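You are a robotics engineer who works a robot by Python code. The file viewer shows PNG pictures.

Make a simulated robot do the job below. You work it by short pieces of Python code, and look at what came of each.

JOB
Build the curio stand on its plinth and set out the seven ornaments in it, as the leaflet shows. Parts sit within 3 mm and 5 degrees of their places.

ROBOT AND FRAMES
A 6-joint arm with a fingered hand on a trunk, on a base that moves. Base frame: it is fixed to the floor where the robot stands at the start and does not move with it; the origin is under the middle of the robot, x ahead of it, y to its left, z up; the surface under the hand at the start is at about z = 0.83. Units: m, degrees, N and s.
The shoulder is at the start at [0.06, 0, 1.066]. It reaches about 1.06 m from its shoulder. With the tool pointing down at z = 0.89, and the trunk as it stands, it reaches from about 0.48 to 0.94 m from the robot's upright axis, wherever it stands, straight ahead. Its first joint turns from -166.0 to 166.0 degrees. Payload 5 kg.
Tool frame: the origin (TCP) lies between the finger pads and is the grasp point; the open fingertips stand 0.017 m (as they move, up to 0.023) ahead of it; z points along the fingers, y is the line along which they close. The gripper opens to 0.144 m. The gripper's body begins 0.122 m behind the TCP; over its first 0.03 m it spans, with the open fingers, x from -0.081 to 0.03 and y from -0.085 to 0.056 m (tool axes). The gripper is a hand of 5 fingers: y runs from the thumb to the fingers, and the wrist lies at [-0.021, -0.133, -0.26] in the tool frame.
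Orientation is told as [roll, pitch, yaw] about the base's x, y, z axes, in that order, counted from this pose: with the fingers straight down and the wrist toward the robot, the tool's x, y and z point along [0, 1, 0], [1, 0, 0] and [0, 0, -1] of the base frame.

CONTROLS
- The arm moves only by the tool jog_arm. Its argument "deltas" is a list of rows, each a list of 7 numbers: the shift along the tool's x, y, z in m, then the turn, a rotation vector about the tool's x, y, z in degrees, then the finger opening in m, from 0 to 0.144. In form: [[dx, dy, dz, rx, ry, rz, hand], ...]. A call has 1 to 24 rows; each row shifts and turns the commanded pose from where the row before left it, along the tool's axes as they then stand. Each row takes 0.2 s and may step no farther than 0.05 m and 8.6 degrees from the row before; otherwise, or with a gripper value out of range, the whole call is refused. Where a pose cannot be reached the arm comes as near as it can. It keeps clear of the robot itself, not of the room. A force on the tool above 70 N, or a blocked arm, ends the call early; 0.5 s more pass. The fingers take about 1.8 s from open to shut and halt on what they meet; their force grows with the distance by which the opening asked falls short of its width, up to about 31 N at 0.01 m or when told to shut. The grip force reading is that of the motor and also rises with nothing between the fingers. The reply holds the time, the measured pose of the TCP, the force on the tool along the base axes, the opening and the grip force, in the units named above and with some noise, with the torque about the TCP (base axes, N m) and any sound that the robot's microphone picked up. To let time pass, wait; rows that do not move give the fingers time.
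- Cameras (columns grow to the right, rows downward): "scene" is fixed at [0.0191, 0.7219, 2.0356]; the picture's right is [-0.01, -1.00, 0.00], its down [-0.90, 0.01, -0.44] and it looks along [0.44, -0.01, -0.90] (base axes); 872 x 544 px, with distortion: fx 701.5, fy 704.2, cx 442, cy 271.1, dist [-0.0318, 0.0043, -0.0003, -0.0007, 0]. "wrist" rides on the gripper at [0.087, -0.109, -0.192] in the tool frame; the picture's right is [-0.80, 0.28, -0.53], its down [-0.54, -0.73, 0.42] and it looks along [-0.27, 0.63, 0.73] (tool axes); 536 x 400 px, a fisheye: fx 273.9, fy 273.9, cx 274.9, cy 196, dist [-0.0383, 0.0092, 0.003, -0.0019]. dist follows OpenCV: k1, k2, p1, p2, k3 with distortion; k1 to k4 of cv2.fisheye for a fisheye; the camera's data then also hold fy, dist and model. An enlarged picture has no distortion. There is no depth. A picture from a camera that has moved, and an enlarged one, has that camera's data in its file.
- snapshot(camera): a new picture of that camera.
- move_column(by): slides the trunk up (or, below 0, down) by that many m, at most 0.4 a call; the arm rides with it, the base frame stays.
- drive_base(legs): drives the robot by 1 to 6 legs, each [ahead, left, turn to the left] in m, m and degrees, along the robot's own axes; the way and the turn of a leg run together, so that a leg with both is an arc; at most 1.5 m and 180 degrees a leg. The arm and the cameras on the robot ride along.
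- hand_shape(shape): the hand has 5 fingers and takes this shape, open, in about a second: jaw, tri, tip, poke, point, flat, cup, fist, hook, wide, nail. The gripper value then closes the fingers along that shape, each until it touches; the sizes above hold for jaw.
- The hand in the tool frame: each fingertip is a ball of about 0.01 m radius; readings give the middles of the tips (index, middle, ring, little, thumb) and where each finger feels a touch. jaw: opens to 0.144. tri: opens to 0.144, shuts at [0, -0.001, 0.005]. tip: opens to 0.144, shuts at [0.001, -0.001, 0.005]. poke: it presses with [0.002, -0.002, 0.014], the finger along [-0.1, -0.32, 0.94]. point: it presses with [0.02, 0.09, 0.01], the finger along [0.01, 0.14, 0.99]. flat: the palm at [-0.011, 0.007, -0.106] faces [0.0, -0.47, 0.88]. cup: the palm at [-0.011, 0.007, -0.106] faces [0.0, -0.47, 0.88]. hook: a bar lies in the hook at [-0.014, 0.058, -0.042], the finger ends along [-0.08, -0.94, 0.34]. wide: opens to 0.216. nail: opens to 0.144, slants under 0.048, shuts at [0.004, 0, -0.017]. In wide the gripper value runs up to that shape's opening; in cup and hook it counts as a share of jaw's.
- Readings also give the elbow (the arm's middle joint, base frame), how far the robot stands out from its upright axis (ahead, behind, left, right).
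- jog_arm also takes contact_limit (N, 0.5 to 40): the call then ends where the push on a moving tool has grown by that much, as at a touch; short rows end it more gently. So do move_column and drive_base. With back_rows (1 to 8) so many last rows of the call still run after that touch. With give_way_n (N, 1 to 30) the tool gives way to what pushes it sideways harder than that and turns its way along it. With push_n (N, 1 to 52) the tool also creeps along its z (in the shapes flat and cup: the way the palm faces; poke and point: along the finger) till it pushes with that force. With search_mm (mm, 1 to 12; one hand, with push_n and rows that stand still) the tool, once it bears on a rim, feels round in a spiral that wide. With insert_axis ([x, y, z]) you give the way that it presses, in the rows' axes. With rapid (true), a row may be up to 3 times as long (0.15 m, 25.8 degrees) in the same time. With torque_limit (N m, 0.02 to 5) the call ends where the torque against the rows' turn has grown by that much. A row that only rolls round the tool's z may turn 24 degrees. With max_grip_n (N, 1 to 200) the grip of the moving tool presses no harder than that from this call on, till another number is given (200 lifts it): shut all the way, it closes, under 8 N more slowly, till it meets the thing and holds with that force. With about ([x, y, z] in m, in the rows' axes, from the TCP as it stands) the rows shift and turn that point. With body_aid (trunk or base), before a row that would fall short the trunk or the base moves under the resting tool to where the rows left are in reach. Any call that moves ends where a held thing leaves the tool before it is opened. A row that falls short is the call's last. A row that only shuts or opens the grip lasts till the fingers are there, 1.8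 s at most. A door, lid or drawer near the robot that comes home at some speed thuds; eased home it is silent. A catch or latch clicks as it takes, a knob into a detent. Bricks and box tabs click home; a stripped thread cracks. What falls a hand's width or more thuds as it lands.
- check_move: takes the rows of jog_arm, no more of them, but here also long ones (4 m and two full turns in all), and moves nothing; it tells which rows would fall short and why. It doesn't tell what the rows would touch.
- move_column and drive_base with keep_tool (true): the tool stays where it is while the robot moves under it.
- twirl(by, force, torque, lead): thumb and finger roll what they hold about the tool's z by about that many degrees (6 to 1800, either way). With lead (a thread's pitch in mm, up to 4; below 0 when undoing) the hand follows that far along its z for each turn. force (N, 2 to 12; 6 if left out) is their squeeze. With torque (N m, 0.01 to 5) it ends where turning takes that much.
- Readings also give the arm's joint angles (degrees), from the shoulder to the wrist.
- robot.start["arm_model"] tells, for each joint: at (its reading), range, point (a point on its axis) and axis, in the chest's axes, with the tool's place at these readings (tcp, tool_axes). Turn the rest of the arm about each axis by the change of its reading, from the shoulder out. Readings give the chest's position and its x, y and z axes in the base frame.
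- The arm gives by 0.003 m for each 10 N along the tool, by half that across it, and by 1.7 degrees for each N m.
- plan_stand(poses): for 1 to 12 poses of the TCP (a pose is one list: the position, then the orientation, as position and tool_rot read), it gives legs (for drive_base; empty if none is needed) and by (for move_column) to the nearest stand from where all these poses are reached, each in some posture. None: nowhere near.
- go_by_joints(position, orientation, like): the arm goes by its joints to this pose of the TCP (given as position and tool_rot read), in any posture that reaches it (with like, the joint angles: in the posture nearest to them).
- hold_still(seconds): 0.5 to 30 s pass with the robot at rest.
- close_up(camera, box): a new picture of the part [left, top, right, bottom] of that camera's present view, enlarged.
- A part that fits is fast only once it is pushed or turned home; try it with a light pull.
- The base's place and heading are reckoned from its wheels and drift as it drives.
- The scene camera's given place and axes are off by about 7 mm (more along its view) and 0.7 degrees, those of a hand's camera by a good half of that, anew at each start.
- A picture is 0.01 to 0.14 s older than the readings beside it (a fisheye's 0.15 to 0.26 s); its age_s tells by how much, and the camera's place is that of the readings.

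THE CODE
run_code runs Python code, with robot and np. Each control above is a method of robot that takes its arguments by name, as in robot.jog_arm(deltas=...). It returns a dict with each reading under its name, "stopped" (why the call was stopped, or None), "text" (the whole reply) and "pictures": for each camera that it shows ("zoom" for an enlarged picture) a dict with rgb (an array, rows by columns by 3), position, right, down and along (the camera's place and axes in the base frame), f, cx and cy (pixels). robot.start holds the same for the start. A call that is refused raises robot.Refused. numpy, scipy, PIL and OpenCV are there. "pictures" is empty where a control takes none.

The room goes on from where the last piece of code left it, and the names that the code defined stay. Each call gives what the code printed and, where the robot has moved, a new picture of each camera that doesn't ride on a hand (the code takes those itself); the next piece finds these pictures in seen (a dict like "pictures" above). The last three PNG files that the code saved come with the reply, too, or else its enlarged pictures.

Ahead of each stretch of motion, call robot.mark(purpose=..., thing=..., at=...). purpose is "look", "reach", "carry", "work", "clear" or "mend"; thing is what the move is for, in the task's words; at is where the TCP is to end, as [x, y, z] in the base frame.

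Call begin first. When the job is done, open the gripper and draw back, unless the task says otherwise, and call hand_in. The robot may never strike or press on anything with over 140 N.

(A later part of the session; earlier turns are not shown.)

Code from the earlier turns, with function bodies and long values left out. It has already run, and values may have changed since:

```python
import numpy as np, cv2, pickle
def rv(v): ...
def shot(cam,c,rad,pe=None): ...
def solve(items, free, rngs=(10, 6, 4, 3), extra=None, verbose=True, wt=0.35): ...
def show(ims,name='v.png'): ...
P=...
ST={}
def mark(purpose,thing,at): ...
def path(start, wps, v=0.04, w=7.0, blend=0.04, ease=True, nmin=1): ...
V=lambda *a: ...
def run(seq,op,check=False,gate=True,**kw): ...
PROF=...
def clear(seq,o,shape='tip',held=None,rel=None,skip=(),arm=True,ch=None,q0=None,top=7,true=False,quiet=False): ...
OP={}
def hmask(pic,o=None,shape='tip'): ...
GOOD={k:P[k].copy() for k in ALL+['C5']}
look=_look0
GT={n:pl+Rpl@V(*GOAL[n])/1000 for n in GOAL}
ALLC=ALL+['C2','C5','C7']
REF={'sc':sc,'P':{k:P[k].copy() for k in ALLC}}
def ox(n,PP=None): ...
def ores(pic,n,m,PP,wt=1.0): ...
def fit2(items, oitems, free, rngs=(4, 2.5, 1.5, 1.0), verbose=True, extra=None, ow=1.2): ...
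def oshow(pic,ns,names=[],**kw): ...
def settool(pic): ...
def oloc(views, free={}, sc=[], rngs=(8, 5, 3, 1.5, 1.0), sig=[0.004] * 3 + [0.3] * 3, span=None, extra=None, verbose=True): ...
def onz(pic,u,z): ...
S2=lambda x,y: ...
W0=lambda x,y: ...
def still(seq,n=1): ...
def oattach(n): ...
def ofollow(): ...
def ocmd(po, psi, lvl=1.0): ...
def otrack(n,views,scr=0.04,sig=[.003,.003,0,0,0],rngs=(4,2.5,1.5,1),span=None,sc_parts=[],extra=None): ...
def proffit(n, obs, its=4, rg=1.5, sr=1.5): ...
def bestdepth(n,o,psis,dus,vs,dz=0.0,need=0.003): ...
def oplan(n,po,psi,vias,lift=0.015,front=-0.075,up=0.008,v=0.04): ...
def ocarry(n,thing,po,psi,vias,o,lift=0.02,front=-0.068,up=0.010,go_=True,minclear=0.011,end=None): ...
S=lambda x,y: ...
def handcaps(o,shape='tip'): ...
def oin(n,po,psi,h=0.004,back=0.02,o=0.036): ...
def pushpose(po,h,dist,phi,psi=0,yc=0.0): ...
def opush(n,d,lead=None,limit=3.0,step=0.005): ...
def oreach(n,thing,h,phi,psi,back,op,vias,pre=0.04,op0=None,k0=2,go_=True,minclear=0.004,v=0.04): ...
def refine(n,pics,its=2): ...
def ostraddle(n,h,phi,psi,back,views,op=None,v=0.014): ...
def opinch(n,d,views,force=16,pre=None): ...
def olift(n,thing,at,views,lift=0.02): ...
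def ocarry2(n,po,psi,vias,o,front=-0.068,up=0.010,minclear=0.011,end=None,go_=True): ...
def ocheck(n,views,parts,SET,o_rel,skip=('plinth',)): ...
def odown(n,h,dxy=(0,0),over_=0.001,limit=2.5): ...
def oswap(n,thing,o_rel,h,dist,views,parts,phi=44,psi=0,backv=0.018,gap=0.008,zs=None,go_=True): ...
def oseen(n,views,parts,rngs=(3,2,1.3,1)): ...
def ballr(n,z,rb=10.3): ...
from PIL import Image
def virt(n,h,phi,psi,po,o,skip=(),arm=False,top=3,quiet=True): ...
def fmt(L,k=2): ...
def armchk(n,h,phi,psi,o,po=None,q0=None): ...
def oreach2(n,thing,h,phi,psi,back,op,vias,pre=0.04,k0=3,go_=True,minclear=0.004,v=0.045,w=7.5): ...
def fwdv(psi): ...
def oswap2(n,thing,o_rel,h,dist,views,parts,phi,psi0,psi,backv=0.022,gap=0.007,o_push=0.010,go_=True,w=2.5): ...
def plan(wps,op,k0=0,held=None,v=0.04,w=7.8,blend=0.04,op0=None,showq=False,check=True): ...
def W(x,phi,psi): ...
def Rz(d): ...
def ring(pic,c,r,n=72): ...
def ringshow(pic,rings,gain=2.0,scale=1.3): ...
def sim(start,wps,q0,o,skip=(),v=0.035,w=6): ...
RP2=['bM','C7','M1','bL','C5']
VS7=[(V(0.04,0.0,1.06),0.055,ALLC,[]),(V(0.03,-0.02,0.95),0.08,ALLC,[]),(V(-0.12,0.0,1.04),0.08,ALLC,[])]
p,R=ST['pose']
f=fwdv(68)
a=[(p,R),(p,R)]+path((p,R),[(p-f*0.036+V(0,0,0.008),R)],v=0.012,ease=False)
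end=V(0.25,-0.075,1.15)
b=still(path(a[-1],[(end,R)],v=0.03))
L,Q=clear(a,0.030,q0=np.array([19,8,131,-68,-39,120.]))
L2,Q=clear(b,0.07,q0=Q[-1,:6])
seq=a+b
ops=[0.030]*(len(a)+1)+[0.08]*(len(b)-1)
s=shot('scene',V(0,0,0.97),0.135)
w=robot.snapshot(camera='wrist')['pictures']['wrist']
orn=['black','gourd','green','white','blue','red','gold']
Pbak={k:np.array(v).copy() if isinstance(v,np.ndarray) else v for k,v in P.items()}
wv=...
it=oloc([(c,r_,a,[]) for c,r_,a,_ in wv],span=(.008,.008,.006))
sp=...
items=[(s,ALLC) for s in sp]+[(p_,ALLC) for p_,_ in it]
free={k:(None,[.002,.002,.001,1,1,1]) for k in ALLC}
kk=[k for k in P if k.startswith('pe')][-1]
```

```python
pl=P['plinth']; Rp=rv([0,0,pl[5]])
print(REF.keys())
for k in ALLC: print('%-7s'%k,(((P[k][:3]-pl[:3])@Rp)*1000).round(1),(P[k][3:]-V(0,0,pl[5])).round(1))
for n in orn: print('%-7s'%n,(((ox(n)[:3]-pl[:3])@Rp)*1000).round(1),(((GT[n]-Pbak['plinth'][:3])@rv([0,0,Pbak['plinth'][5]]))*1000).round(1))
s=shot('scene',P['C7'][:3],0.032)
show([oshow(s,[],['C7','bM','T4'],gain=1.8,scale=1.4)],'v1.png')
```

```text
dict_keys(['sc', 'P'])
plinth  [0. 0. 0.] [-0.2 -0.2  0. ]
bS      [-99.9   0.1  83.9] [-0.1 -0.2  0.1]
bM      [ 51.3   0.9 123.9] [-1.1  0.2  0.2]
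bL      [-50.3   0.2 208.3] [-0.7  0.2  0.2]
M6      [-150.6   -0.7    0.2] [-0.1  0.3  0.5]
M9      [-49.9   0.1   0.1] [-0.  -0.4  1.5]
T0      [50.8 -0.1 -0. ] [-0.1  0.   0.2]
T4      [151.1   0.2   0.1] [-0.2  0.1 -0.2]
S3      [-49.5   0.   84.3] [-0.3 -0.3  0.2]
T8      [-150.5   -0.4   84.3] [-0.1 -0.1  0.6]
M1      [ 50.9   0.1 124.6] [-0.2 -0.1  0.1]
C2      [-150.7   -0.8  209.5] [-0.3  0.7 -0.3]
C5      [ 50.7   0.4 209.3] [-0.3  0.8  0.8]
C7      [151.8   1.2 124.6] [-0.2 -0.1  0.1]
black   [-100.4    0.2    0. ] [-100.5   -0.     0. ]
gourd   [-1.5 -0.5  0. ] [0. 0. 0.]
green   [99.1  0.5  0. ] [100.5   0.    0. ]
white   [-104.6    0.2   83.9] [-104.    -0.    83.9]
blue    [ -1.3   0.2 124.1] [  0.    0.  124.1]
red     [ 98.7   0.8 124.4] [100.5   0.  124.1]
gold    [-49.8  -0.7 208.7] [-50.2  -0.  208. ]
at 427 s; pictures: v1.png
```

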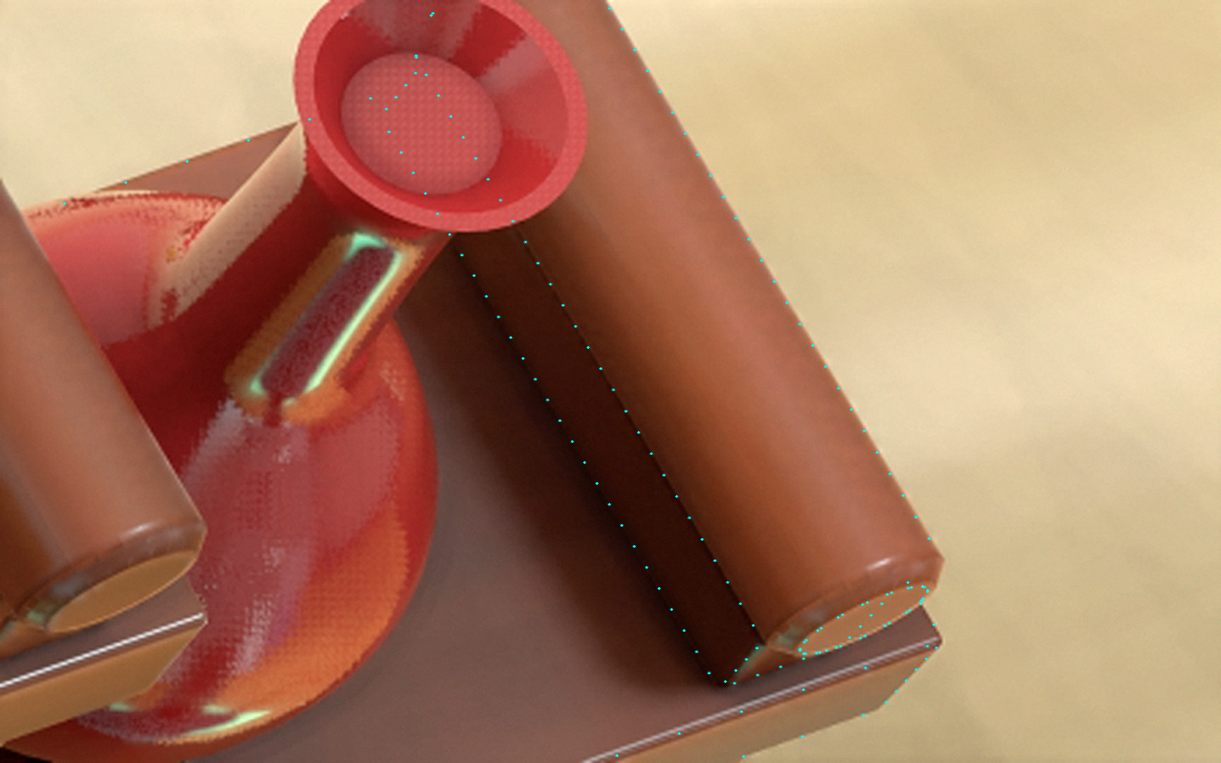

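```python
z=robot.close_up(camera='scene',box=[286,303,356,347])['pictures']['zoom']
im=np.clip(z['rgb'].astype(np.float32)*2.2,0,255).astype(np.uint8)
Image.fromarray(im).resize((1744,1088),Image.BICUBIC).save('v1.png'); ZL=z
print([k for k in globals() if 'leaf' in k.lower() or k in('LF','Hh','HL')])
```

```text
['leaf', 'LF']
at 427 s; pictures: v1.png
```

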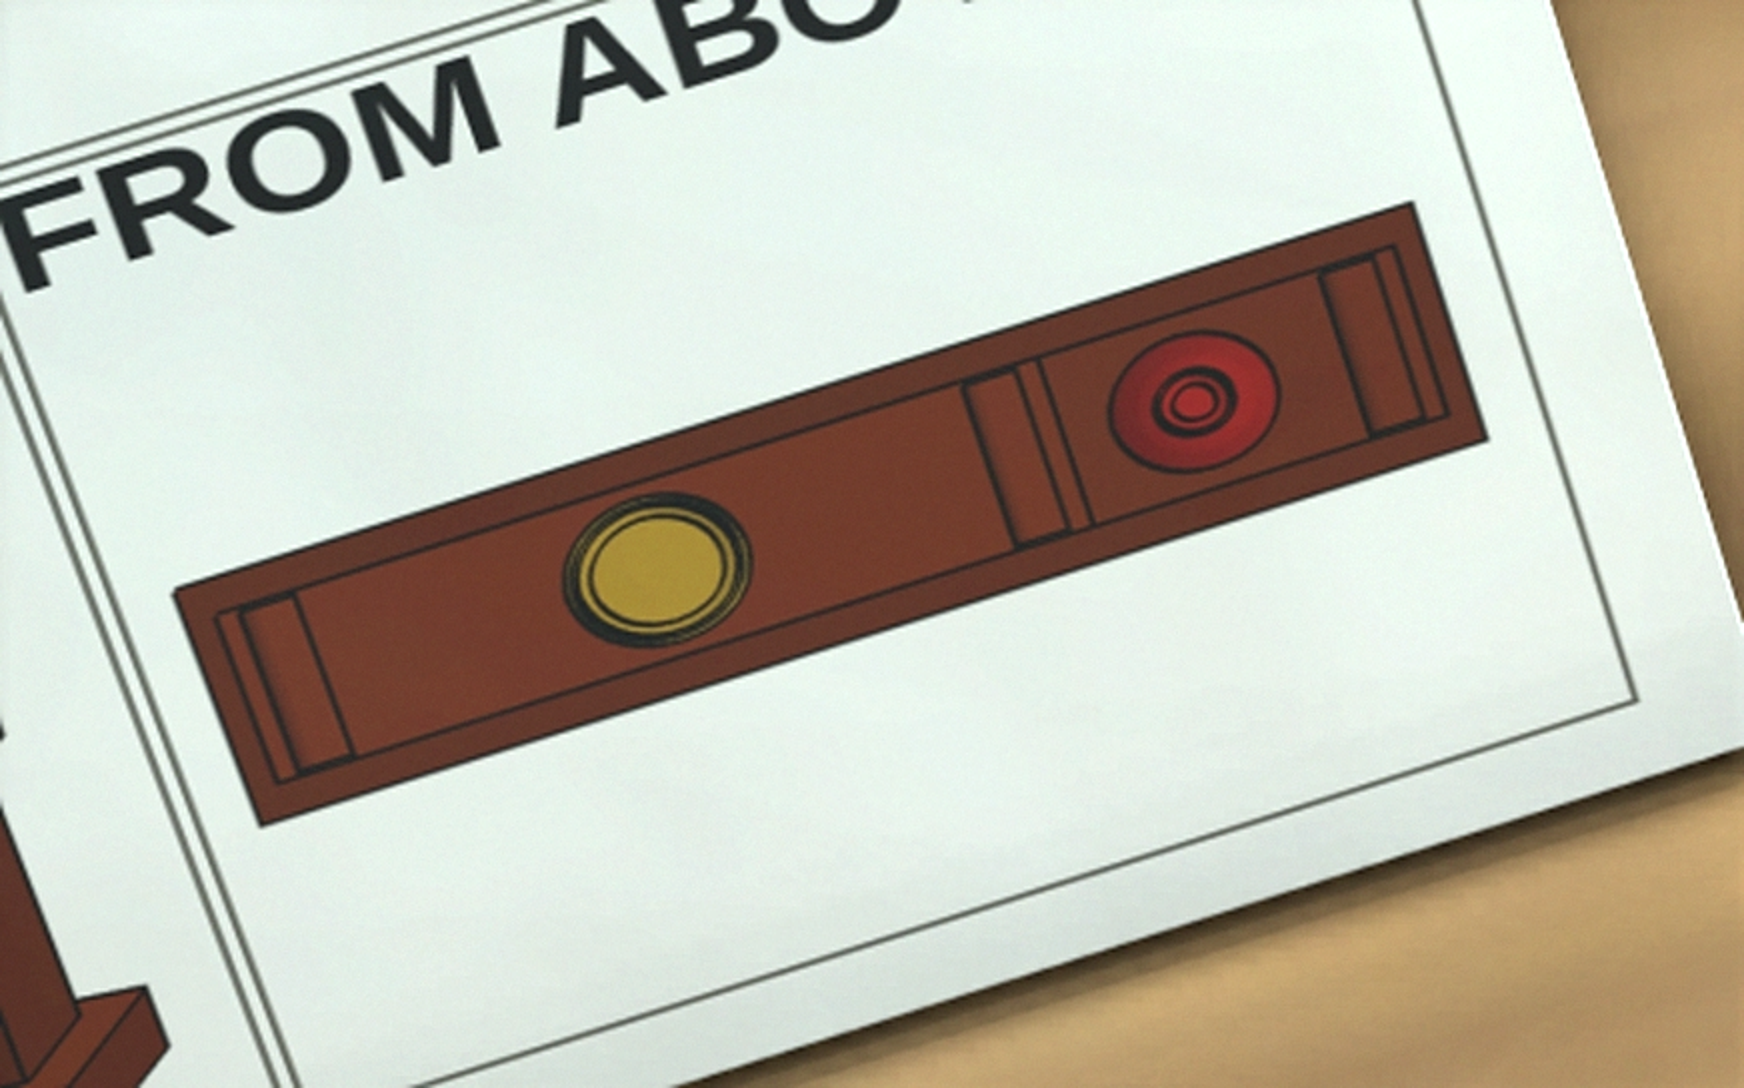

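```python
keepP={k:np.array(v).copy() for k,v in P.items() if isinstance(v,np.ndarray)}
cu=np.mean([((P[k][:3]-pl[:3])@Rp)[:2] for k in ('M6','M9','T0','T4')],axis=0); print('plinth centre by its uprights',cu*1000)
nomu={'black':-0.1005,'gourd':0,'green':0.1005,'blue':0,'red':0.1005,'white':-0.104,'gold':-0.05025}
loc={'red':['bM','C7','M1','C5','bL'],'green':['plinth','T0','T4','bM'],'gourd':['plinth','M9','T0','bM','bS'],'blue':['bM','M1','bL']}
ims=[]
for n in ('red','green','gourd','blue'):
    H=PROF[n][-1][0]/1000; c=ox(n)[:3]+V(0,0,H/2)
    k,it2=look([(c,0.07,loc[n])]); P[k]=keepP[kk].copy(); wp=hmask(it2[0][0])
    s=shot('scene',c,0.045)
    fit2([(wp,loc[n])],[(wp,[n]),(s,[n])],{k:(None,[.001]*3+[.1]*3),'o_'+n:(None,[.002,.002,.001 if n=='red' else 0,0,0])},rngs=(1.5,1.0,0.8),verbose=False)
    q=((ox(n)[:3]-pl[:3])@Rp); d=(q[:2]-cu-V(nomu[n],0))*1000; print(n,'off',d.round(1),'%.1f'%np.hypot(*d),'z',round(q[2]*1000,1))
    ims.append(oshow(wp,[n],loc[n],gain=1.6,scale=1.4))
show(ims[:2],'v1.png'); show(ims[2:],'v2.png')
```

```text
plinth centre by its uprights [ 0.3418 -0.1278]
red off [-2.9  0.5] 2.9 z 125.5
green off [-1.7  0.6] 1.8 z 0.0
gourd off [-2.2 -0.1] 2.2 z 0.0
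blue off [-1.7  0.4] 1.8 z 124.1
at 427 s; pictures: v1.png, v2.png
```

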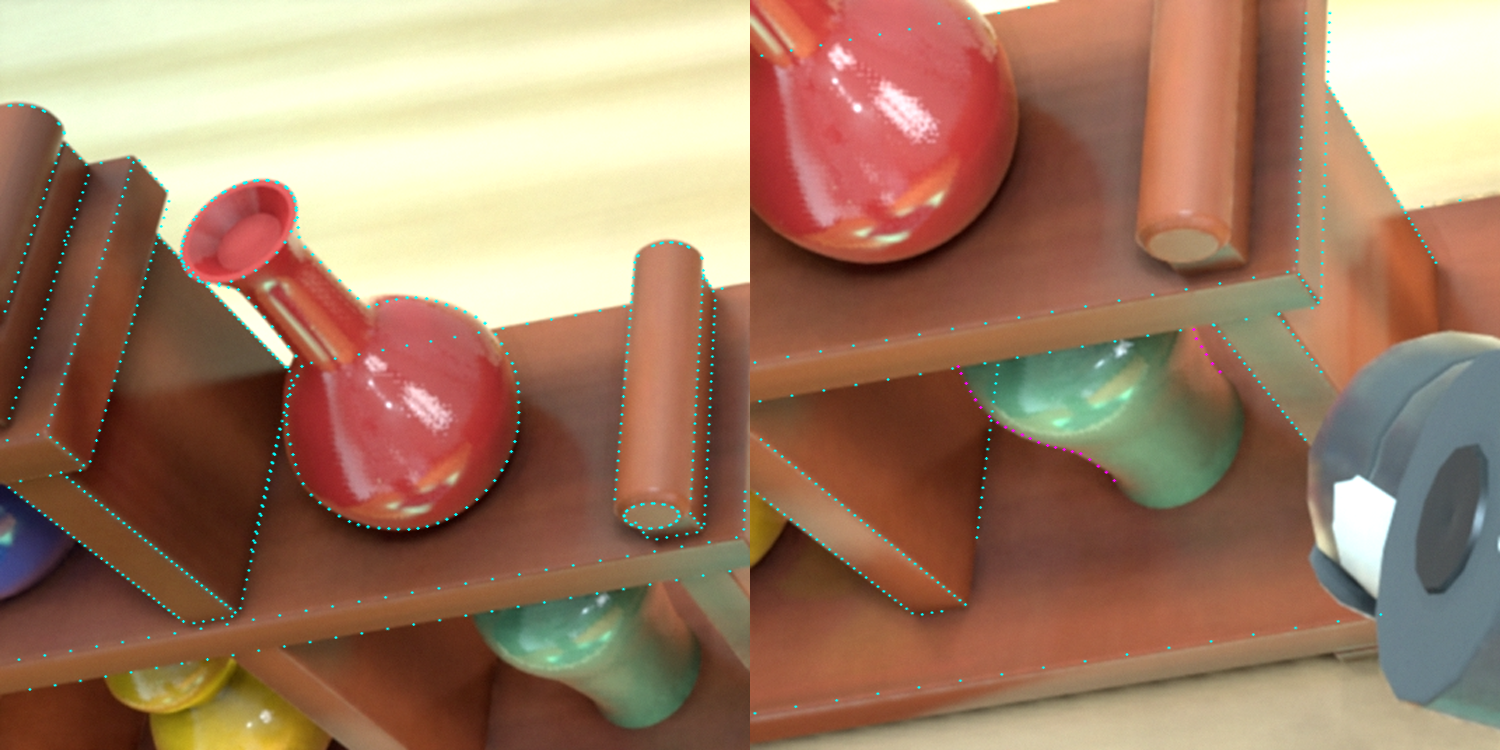

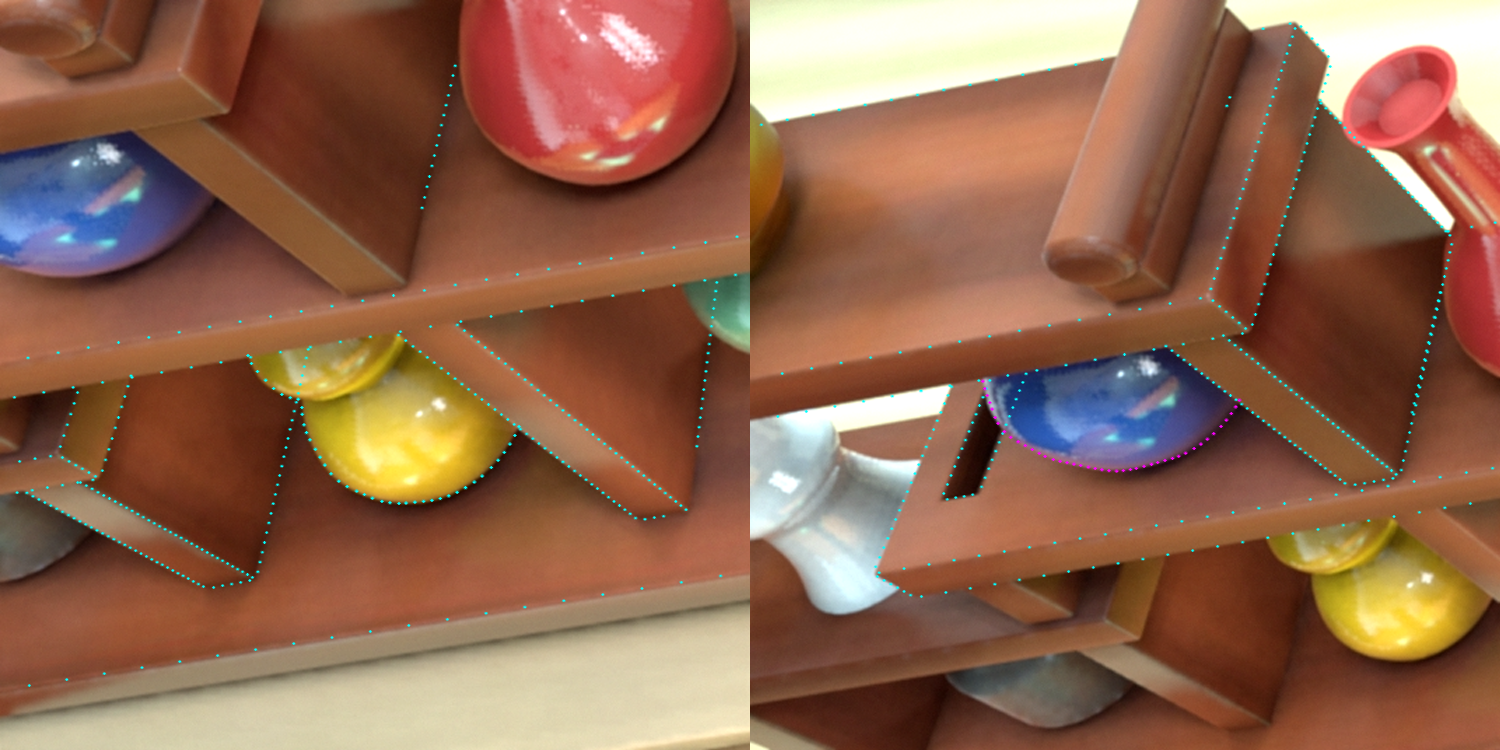

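```python
for k_,v_ in Pbak.items():
    if k_ in ALLC: P[k_]=np.array(v_).copy()
for n in orn: P['o_'+n]=keepP['o_'+n].copy(); OP[n]=ox(n)[:3].copy()
P['o_red']=V(0.0983,0.0020,0.9852,0,0); OP['red']=ox('red')[:3].copy()
pr,Rr=a[0] if isinstance(a,list) else (None,None)
print(pr)
f=fwdv(68)
ST['off']=V(0.0023,-0.002,-0.0015); ST['offR']=V(0.03,0.62,-0.2)
tgt=pr+V(-0.0003,-0.0003,0.0005)
s_a=path(ST['pose'],[(tgt-f*0.04+V(0,0,0.012),Rr)],v=0.032)
s_b=still(path(s_a[-1],[(tgt,Rr)],v=0.012))
seq=s_a+s_b; L,Q=clear(seq,0.036); assert L[0][1][0]>0.006
mark('mend','red vase',tgt+ST['off']); r=run(seq,0.036)
it,s1=otrack('red',VS7,sig=[.002,.002,.002,0,0],span=(.004,.004,.004),sc_parts=RP2,scr=0.06,rngs=(3,2,1.3,1))
p,R=ST['tv']; tips=p+np.array(ST['r']['fingertips'])@R.T; print('OFF',ox('red')[:3]-GT['red'],'tips',tips[[0,4]]-OP['red'])
```

```text
[0.0989 0.0039 1.0589]
CLEAR mm: thumb/red 10@12, thumb/bL 11@12, index/red 12@12, thumb/M1 19@12, middle/red 20@12, thumb/C5 23@12, index/bL 33@12 | rows 14
   q min [ 19.   1. 125. -92. -61. 119.   0.] max [ 43.1   8.4 130.9 -68.3 -38.9 143.4   0. ] end [ 19.   8. 131. -68. -39. 119.   0.]
t=430.8 stop: None | p [0.0962 0.0024 1.0587] F [ 0.4  0.1 -0.6] open 0.0347 grip 0.1 tips [-0.0001, 0.028, 0.0066] [0.0004, -0.0296, 0.004] q [19.3, 8.0, 0.0, 131.1, -68.5, -39.2, 120.0]
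coarse pe155 [ 0.    -0.001  0.   ]
pe155 [ 0.0059  0.0004 -0.0007 -0.0914  0.0398  0.065 ] +- [0.0001 0.0002 0.0002 0.0335 0.0317 0.0295]
o_red [0.0977 0.0017 0.9867 0.     0.    ] +- [0.0001 0.0002 0.0003 0.     0.    ]
ofit [('red', 71, 72, 0.13), ('red', 83, 83, 0.26)]
tool seen [0.1006 0.001  1.0575] off [ 0.002  -0.0025 -0.0018] [ 0.0133  0.6072 -0.1933] read-cmd [-0.0023 -0.0011 -0.0007]
OFF [-0.0025  0.0003  0.0018] tips [[ 0.009   0.0271  0.0662]
 [-0.011  -0.027   0.0682]]
at 431 s; pictures: scene, v1.png
```

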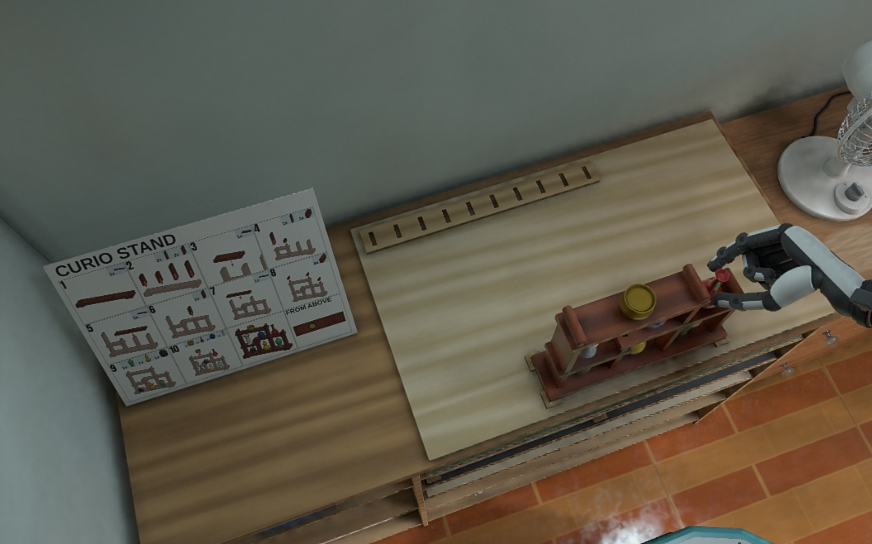

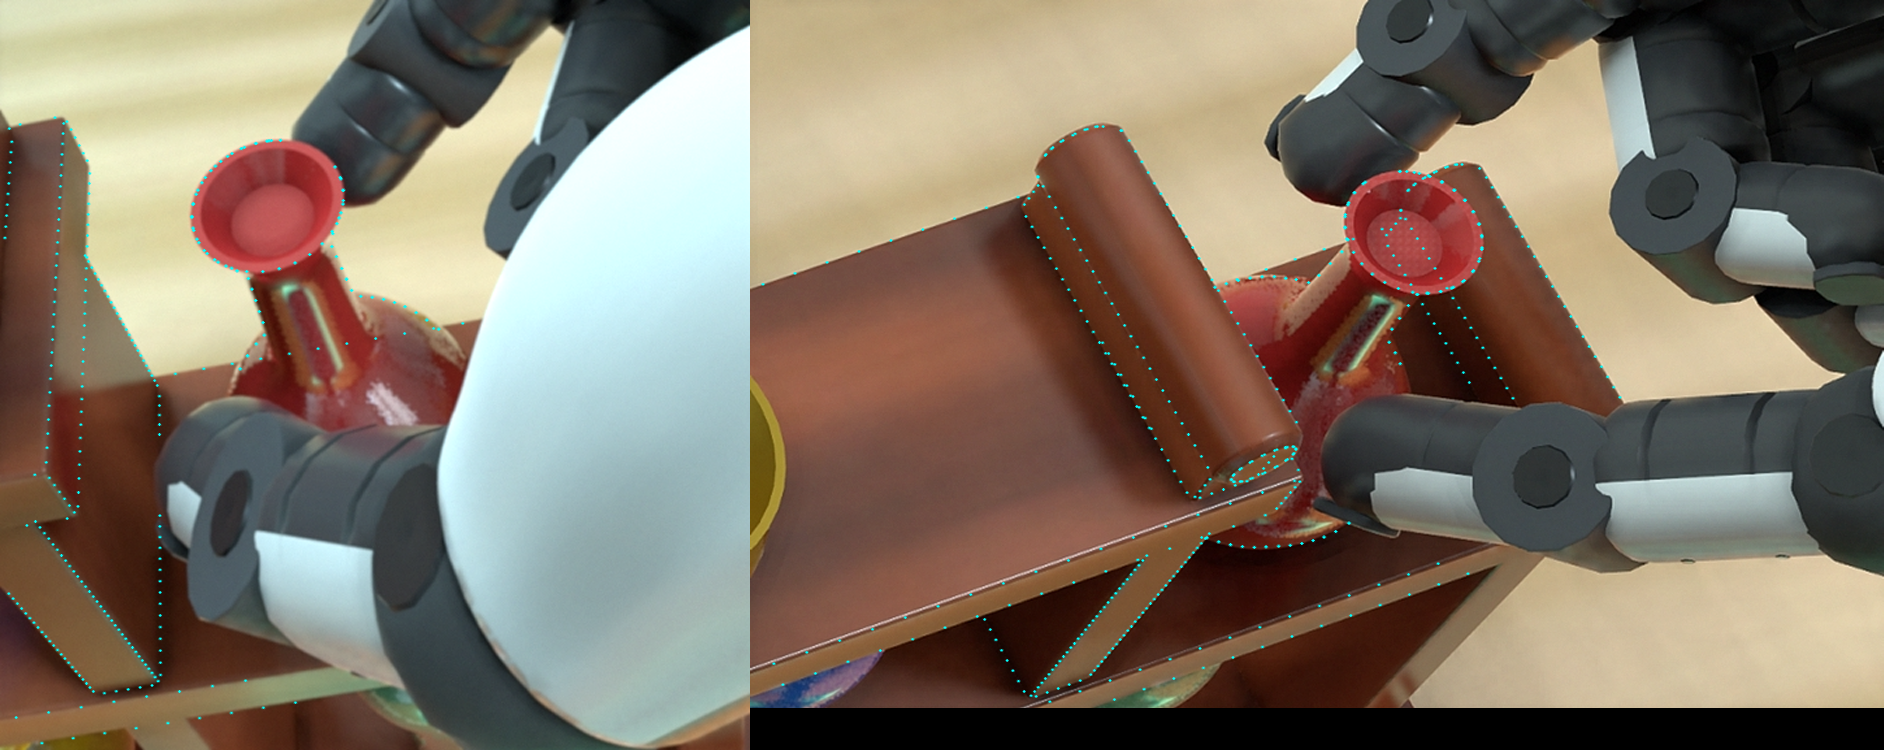

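```python
p,R=ST['pose']; p2=p+V(0.0008,-0.0002,0)
r=run([(p2,R)]*3,[0.028,0.0,0.0],max_grip_n=16)
it,s1=otrack('red',VS7,sig=[.002,.002,.001,1,1],span=(.003,.003,.003),sc_parts=RP2,scr=0.06,rngs=(3,2,1.3,1)); oattach('red')
print('OFF',ox('red')[:3]-GT['red'],ox('red')[3:],r['gripper_force'],r['opening'])
```

```text
t=433.5 stop: None | p [0.0975 0.0022 1.0587] F [ 0.3 -0.   0.2] open 0.0108 grip 16.2 tips [0.0015, 0.0134, 0.0061] [0.0003, -0.0163, 0.0035] q [19.4, 8.2, 0.0, 131.0, -68.4, -39.3, 119.8]
   > mean force: [-0.17, -0.09, -0.07]
   > touch: [[0.0003, 0.007, 0.0052], -, -, -, [0.0001, -0.0076, 0.0036]]
coarse pe156 [0.001 0.    0.   ]
pe156 [ 0.006   0.0005 -0.0005  0.0324  0.03    0.0941] +- [0.0001 0.0002 0.0002 0.0332 0.0309 0.0283]
o_red [0.0978 0.0014 0.9869 0.4611 0.1525] +- [0.0005 0.0003 0.0003 0.2034 0.357 ]
ofit [('red', 53, 54, 0.07), ('red', 62, 62, 0.14)]
tool seen [0.1017 0.0013 1.0564] off [ 0.0023 -0.0021 -0.003 ] [ 0.0083  0.6348 -0.2124] read-cmd [-0.0019 -0.0012 -0.0007]
OFF [-0.0023  0.      0.002 ] [0.4611 0.1525] 16.2 0.0108
at 434 s; pictures: scene, v1.png
```

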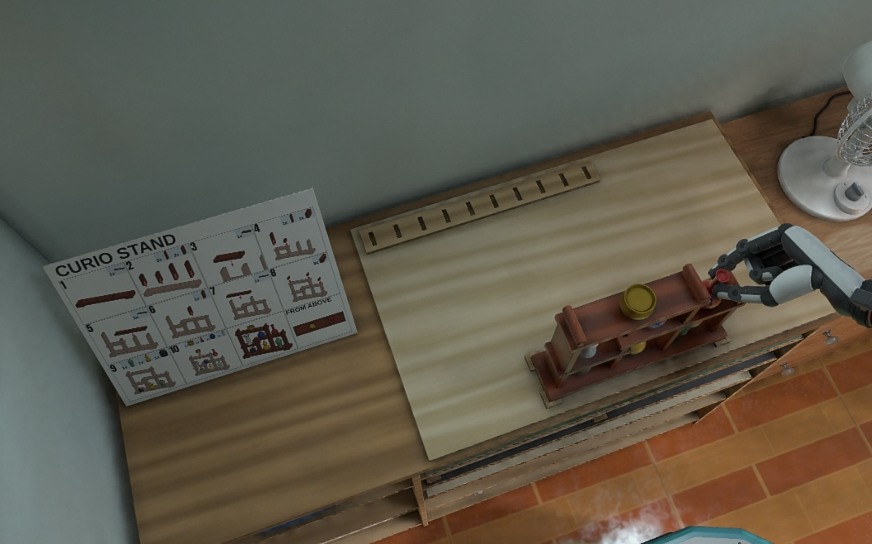

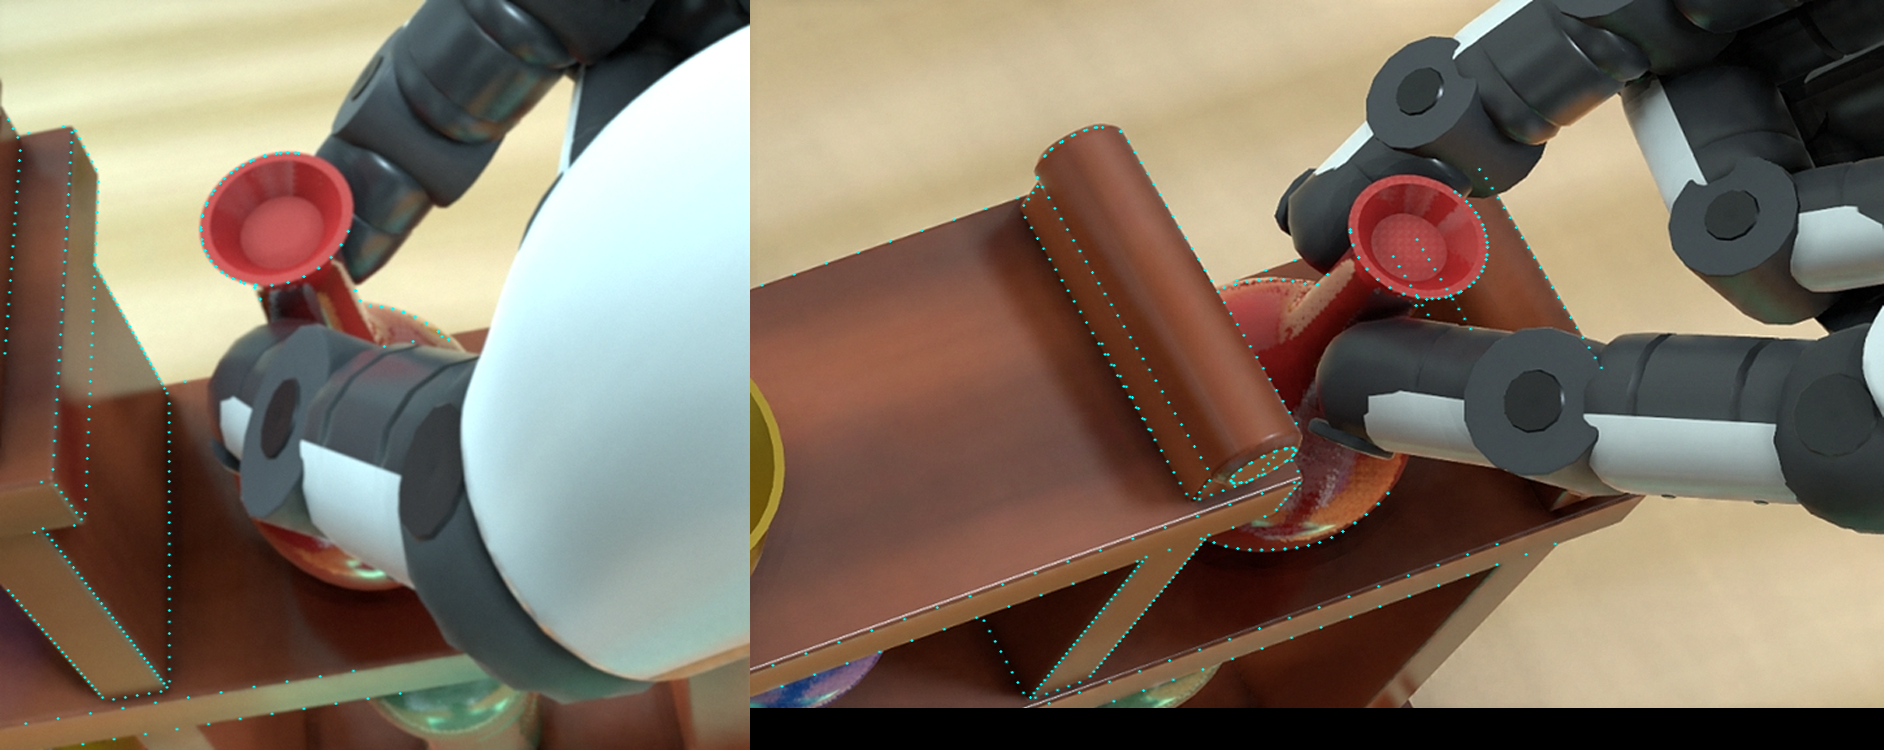

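```python
p,R=ST['pose']; dx=V(0.0028,0.0,0)
seq=still([(p+V(0,0,0.002),R),(p+V(0,0,0.0038)+dx*0.3,R),(p+V(0,0,0.0038)+dx,R),(p+V(0,0,0.002)+dx,R),(p+V(0,0,0.0005)+dx,R),(p+V(0,0,-0.0005)+dx,R)])
r=run(seq,0.0,contact_limit=2.5); ofollow(); print(r.get('mean force'),r['contact_force'])
it,s1=otrack('red',VS7,sig=[.002,.002,.001,1,1],span=(.003,.003,.003),sc_parts=RP2,scr=0.06,rngs=(3,2,1.3,1))
print('OFF',ox('red')[:3]-GT['red'],ox('red')[3:])
```

```text
t=435.1 stop: None | p [0.1018 0.0018 1.0578] F [ 0.8 -0.3 -0.9] open 0.0108 grip 15.9 tips [0.0015, 0.0134, 0.0061] [0.0003, -0.0163, 0.0035] q [19.9, 8.4, 0.0, 130.8, -68.9, -39.7, 120.2]
   > touch: [[0.001, 0.007, 0.005], -, -, -, [0.0005, -0.0081, 0.0039]]
None [0.0, -0.8, -0.9]
coarse pe157 [0.001 0.    0.001]
pe157 [ 0.0063  0.0002 -0.0012 -0.0235  0.0363  0.1252] +- [0.0001 0.0002 0.0002 0.0328 0.03   0.0275]
o_red [0.1015 0.0013 0.9873 0.4511 0.1224] +- [0.0005 0.0003 0.0003 0.2016 0.3573]
ofit [('red', 54, 56, 0.08), ('red', 69, 69, 0.18)]
tool seen [0.1053 0.0012 1.0568] off [ 0.0031 -0.0022 -0.0021] [ 0.0105  0.6305 -0.1843] read-cmd [-0.0004 -0.0016 -0.0011]
OFF [ 0.0014 -0.      0.0024] [0.4511 0.1224]
at 435 s; pictures: scene, v1.png
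```

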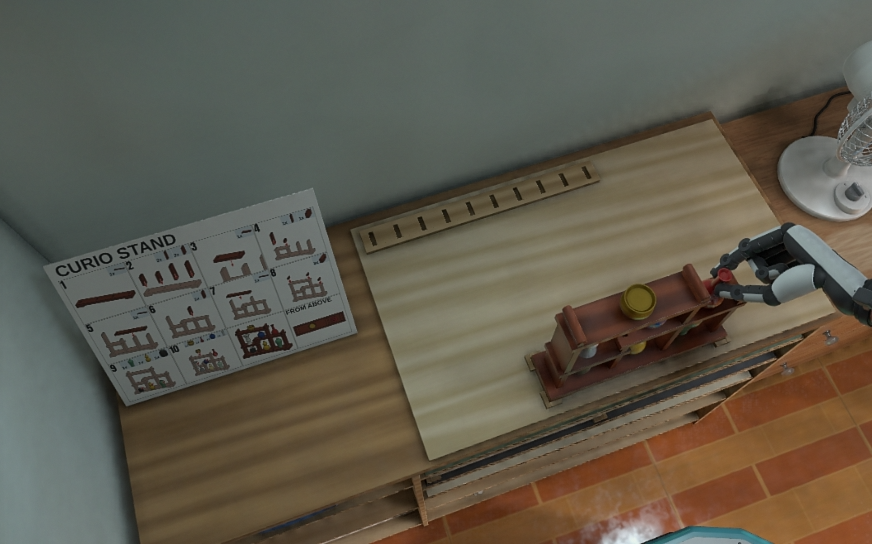

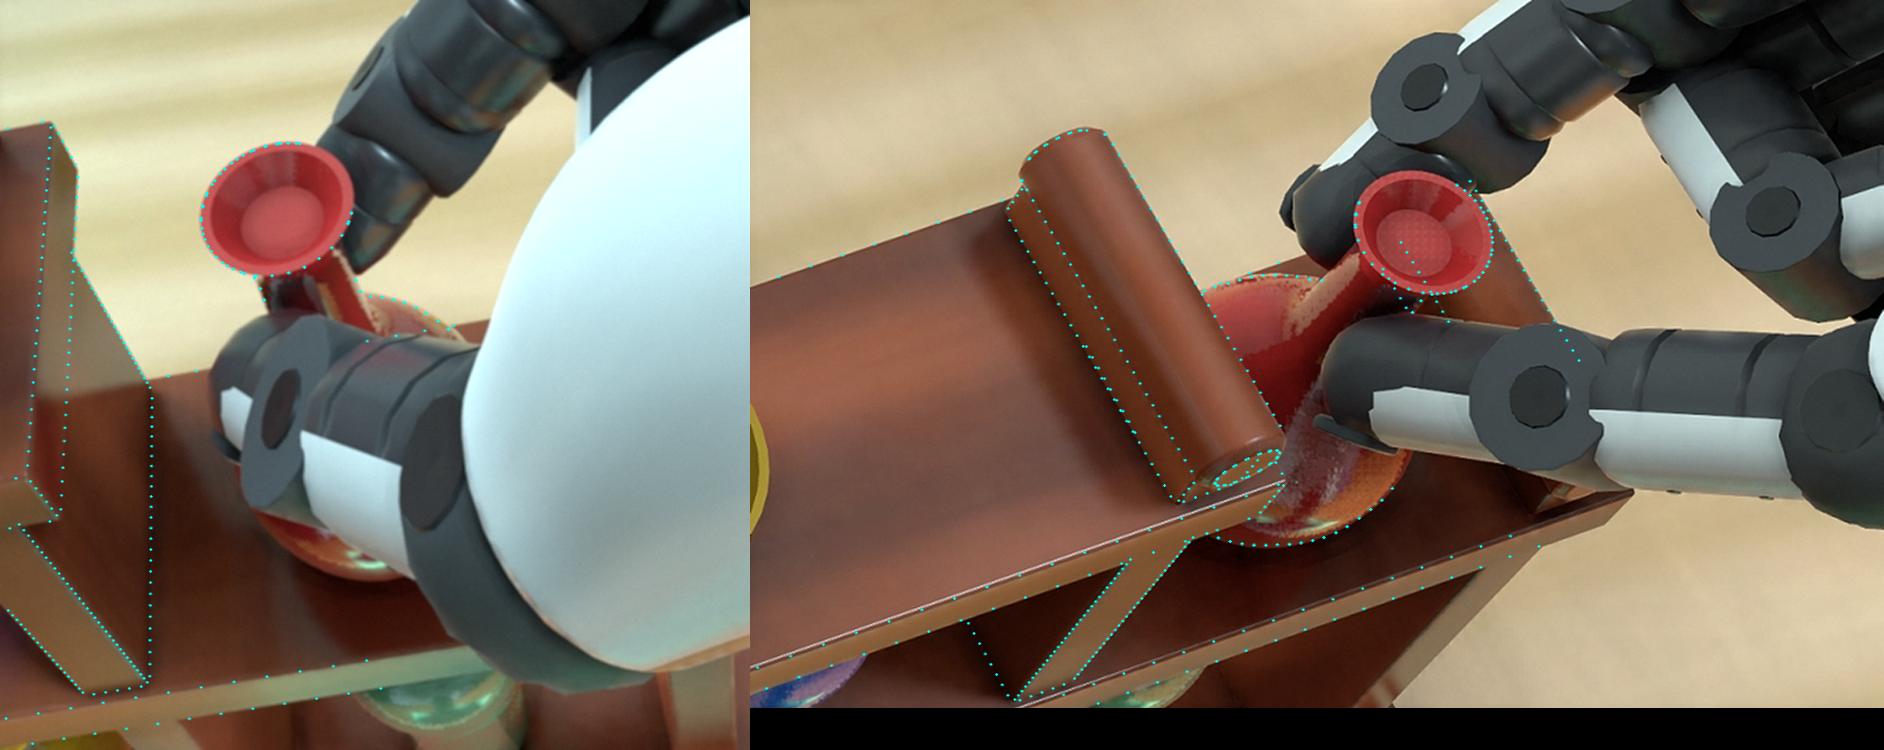

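```python
p,R=ST['pose']
r=run(still([(p+V(-0.0006,0,-0.0003),R),(p+V(-0.0006,0,-0.0010),R)],2),0.0,contact_limit=2.5); print(r.get('mean force'),r['contact_force'])
ofollow(); P['o_red']=V(0.1009,0.0013,0.9852,0,0); OP['red']=ox('red')[:3].copy()
p,R=ST['pose']; f=fwdv(68)
a=[(p,R),(p,R)]+path((p,R),[(p-f*0.036+V(0,0,0.008),R)],v=0.012,ease=False)
b=still(path(a[-1],[(V(0.25,-0.075,1.15),R)],v=0.03))
L,Q=clear(a,0.030); assert L[0][1][0]>0.002
ST['held']=None; mark('clear','red vase',V(0.255,-0.077,1.148)); r=run(a+b,[0.030]*(len(a)+1)+[0.08]*(len(b)-1))
it=oloc([(c,r_,a_,[]) for c,r_,a_,_ in wv],span=(.008,.008,.006))
sp=[shot('scene',c,0.052) for c in (V(-0.12,0,1.03),V(-0.12,-0.01,0.92),V(-0.04,0,1.05),V(-0.02,-0.02,0.93),V(0.09,0,1.03),V(0.10,-0.02,0.92))]
items=[(s,ALLC) for s in sp]+[(p_,ALLC) for p_,_ in it]
kk=[k for k in P if k.startswith('pe')][-1]
SD=solve(items,{**{k:(None,[.002,.002,.001,1,1,1]) for k in ALLC},kk:(None,[.002]*3+[.2]*3)},rngs=(5,3,2.5),verbose=False)
pl=P['plinth']; Rp=rv([0,0,pl[5]]); cu=np.mean([((P[k][:3]-pl[:3])@Rp)[:2] for k in ('M6','M9','T0','T4')],axis=0)
nom={'bS':(-100.5,84),'bM':(50.25,124),'bL':(-50.25,208),'M6':(-150.75,0),'M9':(-50.25,0),'T0':(50.25,0),'T4':(150.75,0),'S3':(-50.25,84),'T8':(-150.75,84),'M1':(50.25,124),'C2':(-150.75,208),'C5':(50.25,208),'C7':(150.75,124)}
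for k,(u,z_) in nom.items():
    d=((P[k][:3]-pl[:3])@Rp-np.r_[cu,0])*1000-V(u,0,z_); print('%-4s'%k,d.round(1),'%.1f mm'%np.linalg.norm(d),'%.1f deg'%np.linalg.norm(P[k][3:]-V(0,0,pl[5])))
for n in orn:
    pics=[(s,[n]) for s in sp]+[(p_,[n]) for (p_,_),v in zip(it,wv) if n in v[3]]
    fit2([],pics,{'o_'+n:(None,[.002,.002,.0015 if n=='red' else 0,0,0])},rngs=(1.5,1.0),verbose=False)
    d=(((ox(n)[:3]-pl[:3])@Rp)[:2]-cu-V(nomu[n],0))*1000; print('%-6s'%n,d.round(1),'%.1f mm'%np.hypot(*d))
s=shot('scene',V(0,0,0.97),0.135)
Image.fromarray(np.clip(s['rgb'].astype(np.float32)*1.5,0,255).astype(np.uint8)).resize((1308,816),Image.BICUBIC).save('v1.png')
show([oshow(it[0][0],orn,ALLC,gain=1.5,scale=1.15),oshow(it[2][0],orn,ALLC,gain=1.5,scale=1.15)],'v2.png')
```

```text
t=436.1 stop: None | p [0.1013 0.0017 1.0572] F [0.  0.1 0.7] open 0.0108 grip 15.8 tips [0.0015, 0.0134, 0.0061] [0.0003, -0.0163, 0.0035] q [19.9, 8.4, 0.0, 130.9, -68.7, -39.7, 120.0]
   > mean force: [0.33, -0.65, 0.19]
   > touch: [[0.0012, 0.0056, 0.0053], -, -, -, [0.0014, -0.0077, 0.0036]]
[0.33, -0.65, 0.19] [0.1, 0.0, 0.7]
CLEAR mm: thumb/red 6@0, index/red 10@0, thumb/bL 17@0, middle/red 21@0, thumb/M1 24@0, thumb/C5 28@0, index/bL 36@0 | rows 6
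   q min [ 20.   8. 131. -74. -43. 119.   0.] max [ 25.2   8.8 130.8 -68.3 -39.5 122.9   0. ] end [ 25.   8. 131. -74. -43. 123.   0.]
t=440.8 stop: None | p [ 0.2512 -0.0755  1.1489] F [ 0.2  0.9 -0.2] open 0.0763 grip 0.1 tips [-0.0003, 0.0492, 0.0059] [0.0003, -0.0511, 0.0046] q [44.3, 0.8, 0.0, 124.3, -92.1, -62.5, 144.9]
coarse pe158 [ 0.004 -0.001  0.002]
pe158 [ 0.0082 -0.0007  0.0017 -0.0737  0.0936  0.1521] +- [0.0002 0.0003 0.0003 0.0373 0.0274 0.0285]
ofit []
tool seen [ 0.2563 -0.0775  1.1479] off [ 0.0063 -0.0025 -0.0021] [ 0.0302  0.7001 -0.1975] read-cmd [ 0.0012 -0.0005 -0.0011]
bS   [ 0.3  0.3 -0. ] 0.4 mm 0.2 deg
bM   [ 0.7  1.1 -0.1] 1.3 mm 1.1 deg
bL   [-0.4  0.3  0.4] 0.6 mm 0.8 deg
M6   [-0.1 -0.5  0.3] 0.6 mm 0.5 deg
M9   [-0.1  0.2  0.2] 0.3 mm 1.6 deg
T0   [0.2 0.  0.1] 0.2 mm 0.3 deg
T4   [0.1 0.3 0.1] 0.3 mm 0.3 deg
S3   [0.5 0.2 0.3] 0.6 mm 0.4 deg
T8   [ 0.1 -0.1  0.2] 0.2 mm 0.7 deg
M1   [0.3 0.3 0.8] 0.9 mm 0.2 deg
C2   [-0.2 -0.6  1.6] 1.7 mm 0.8 deg
C5   [0.2 0.6 1.4] 1.5 mm 1.2 deg
C7   [0.7 1.3 0.7] 1.6 mm 0.3 deg
black  [-0.3  0.3] 0.4 mm
gourd  [-2.  -0.2] 2.0 mm
green  [-1.7  0.6] 1.8 mm
white  [-0.9  0.4] 1.0 mm
blue   [-1.6  0.4] 1.6 mm
red    [ 0.6 -0.3] 0.7 mm
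gold   [ 0.2 -0.5] 0.6 mm
at 441 s; pictures: scene, v1.png, v2.png
```

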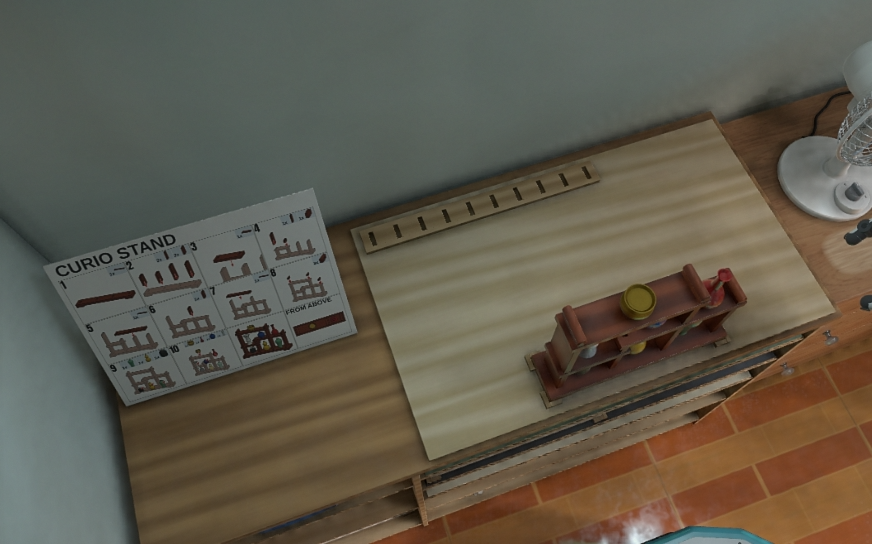

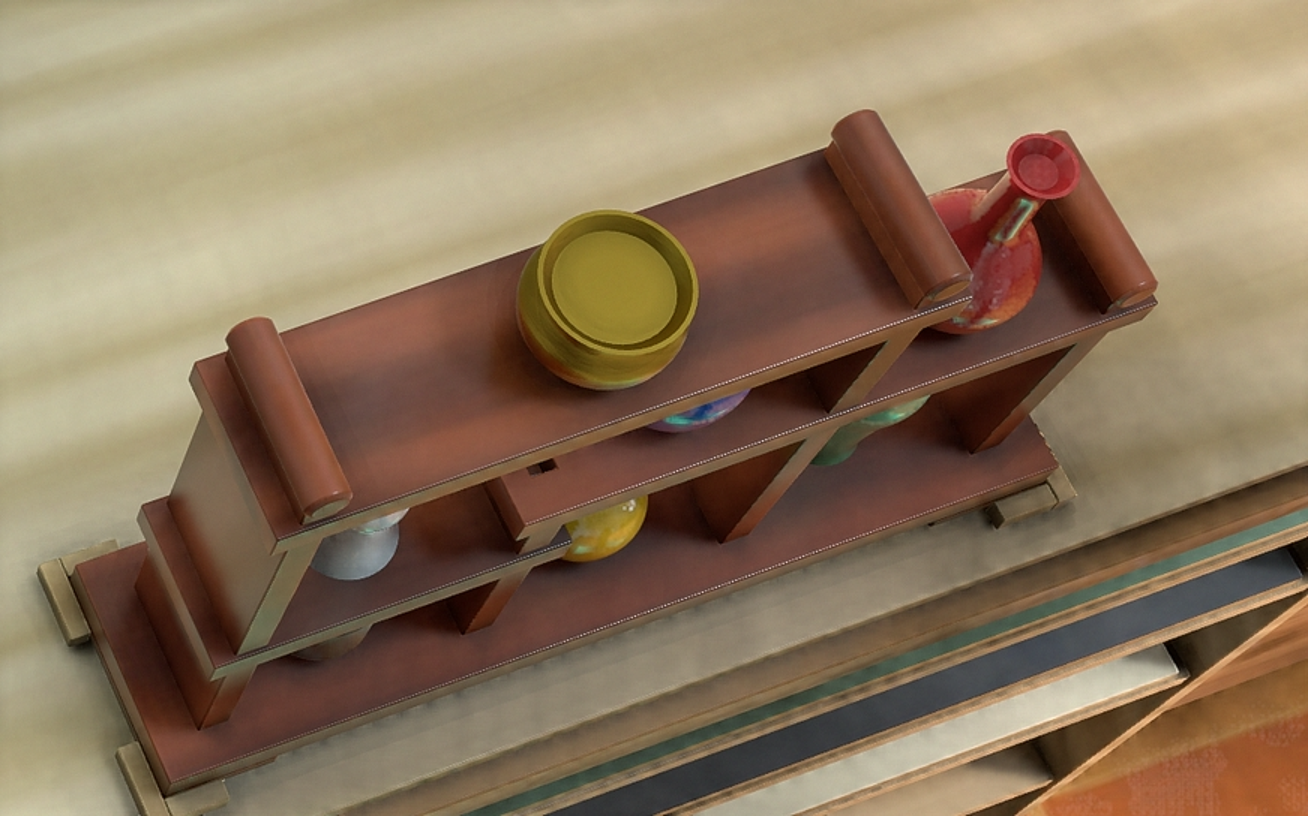

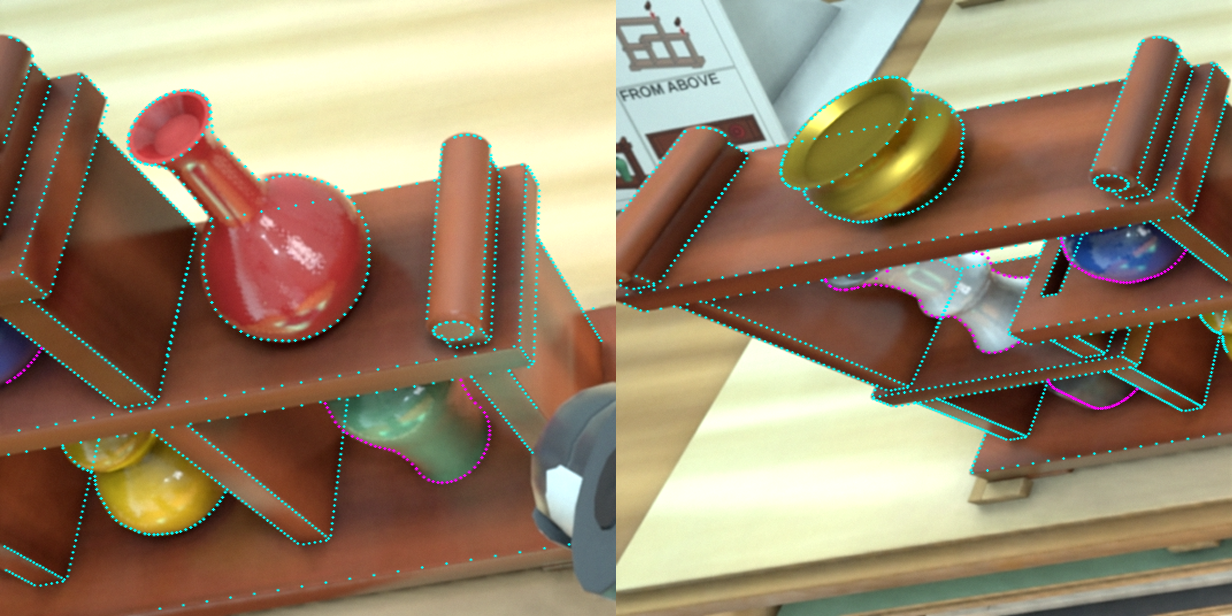

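Request:
hand_in()

```text
Handed in.
```

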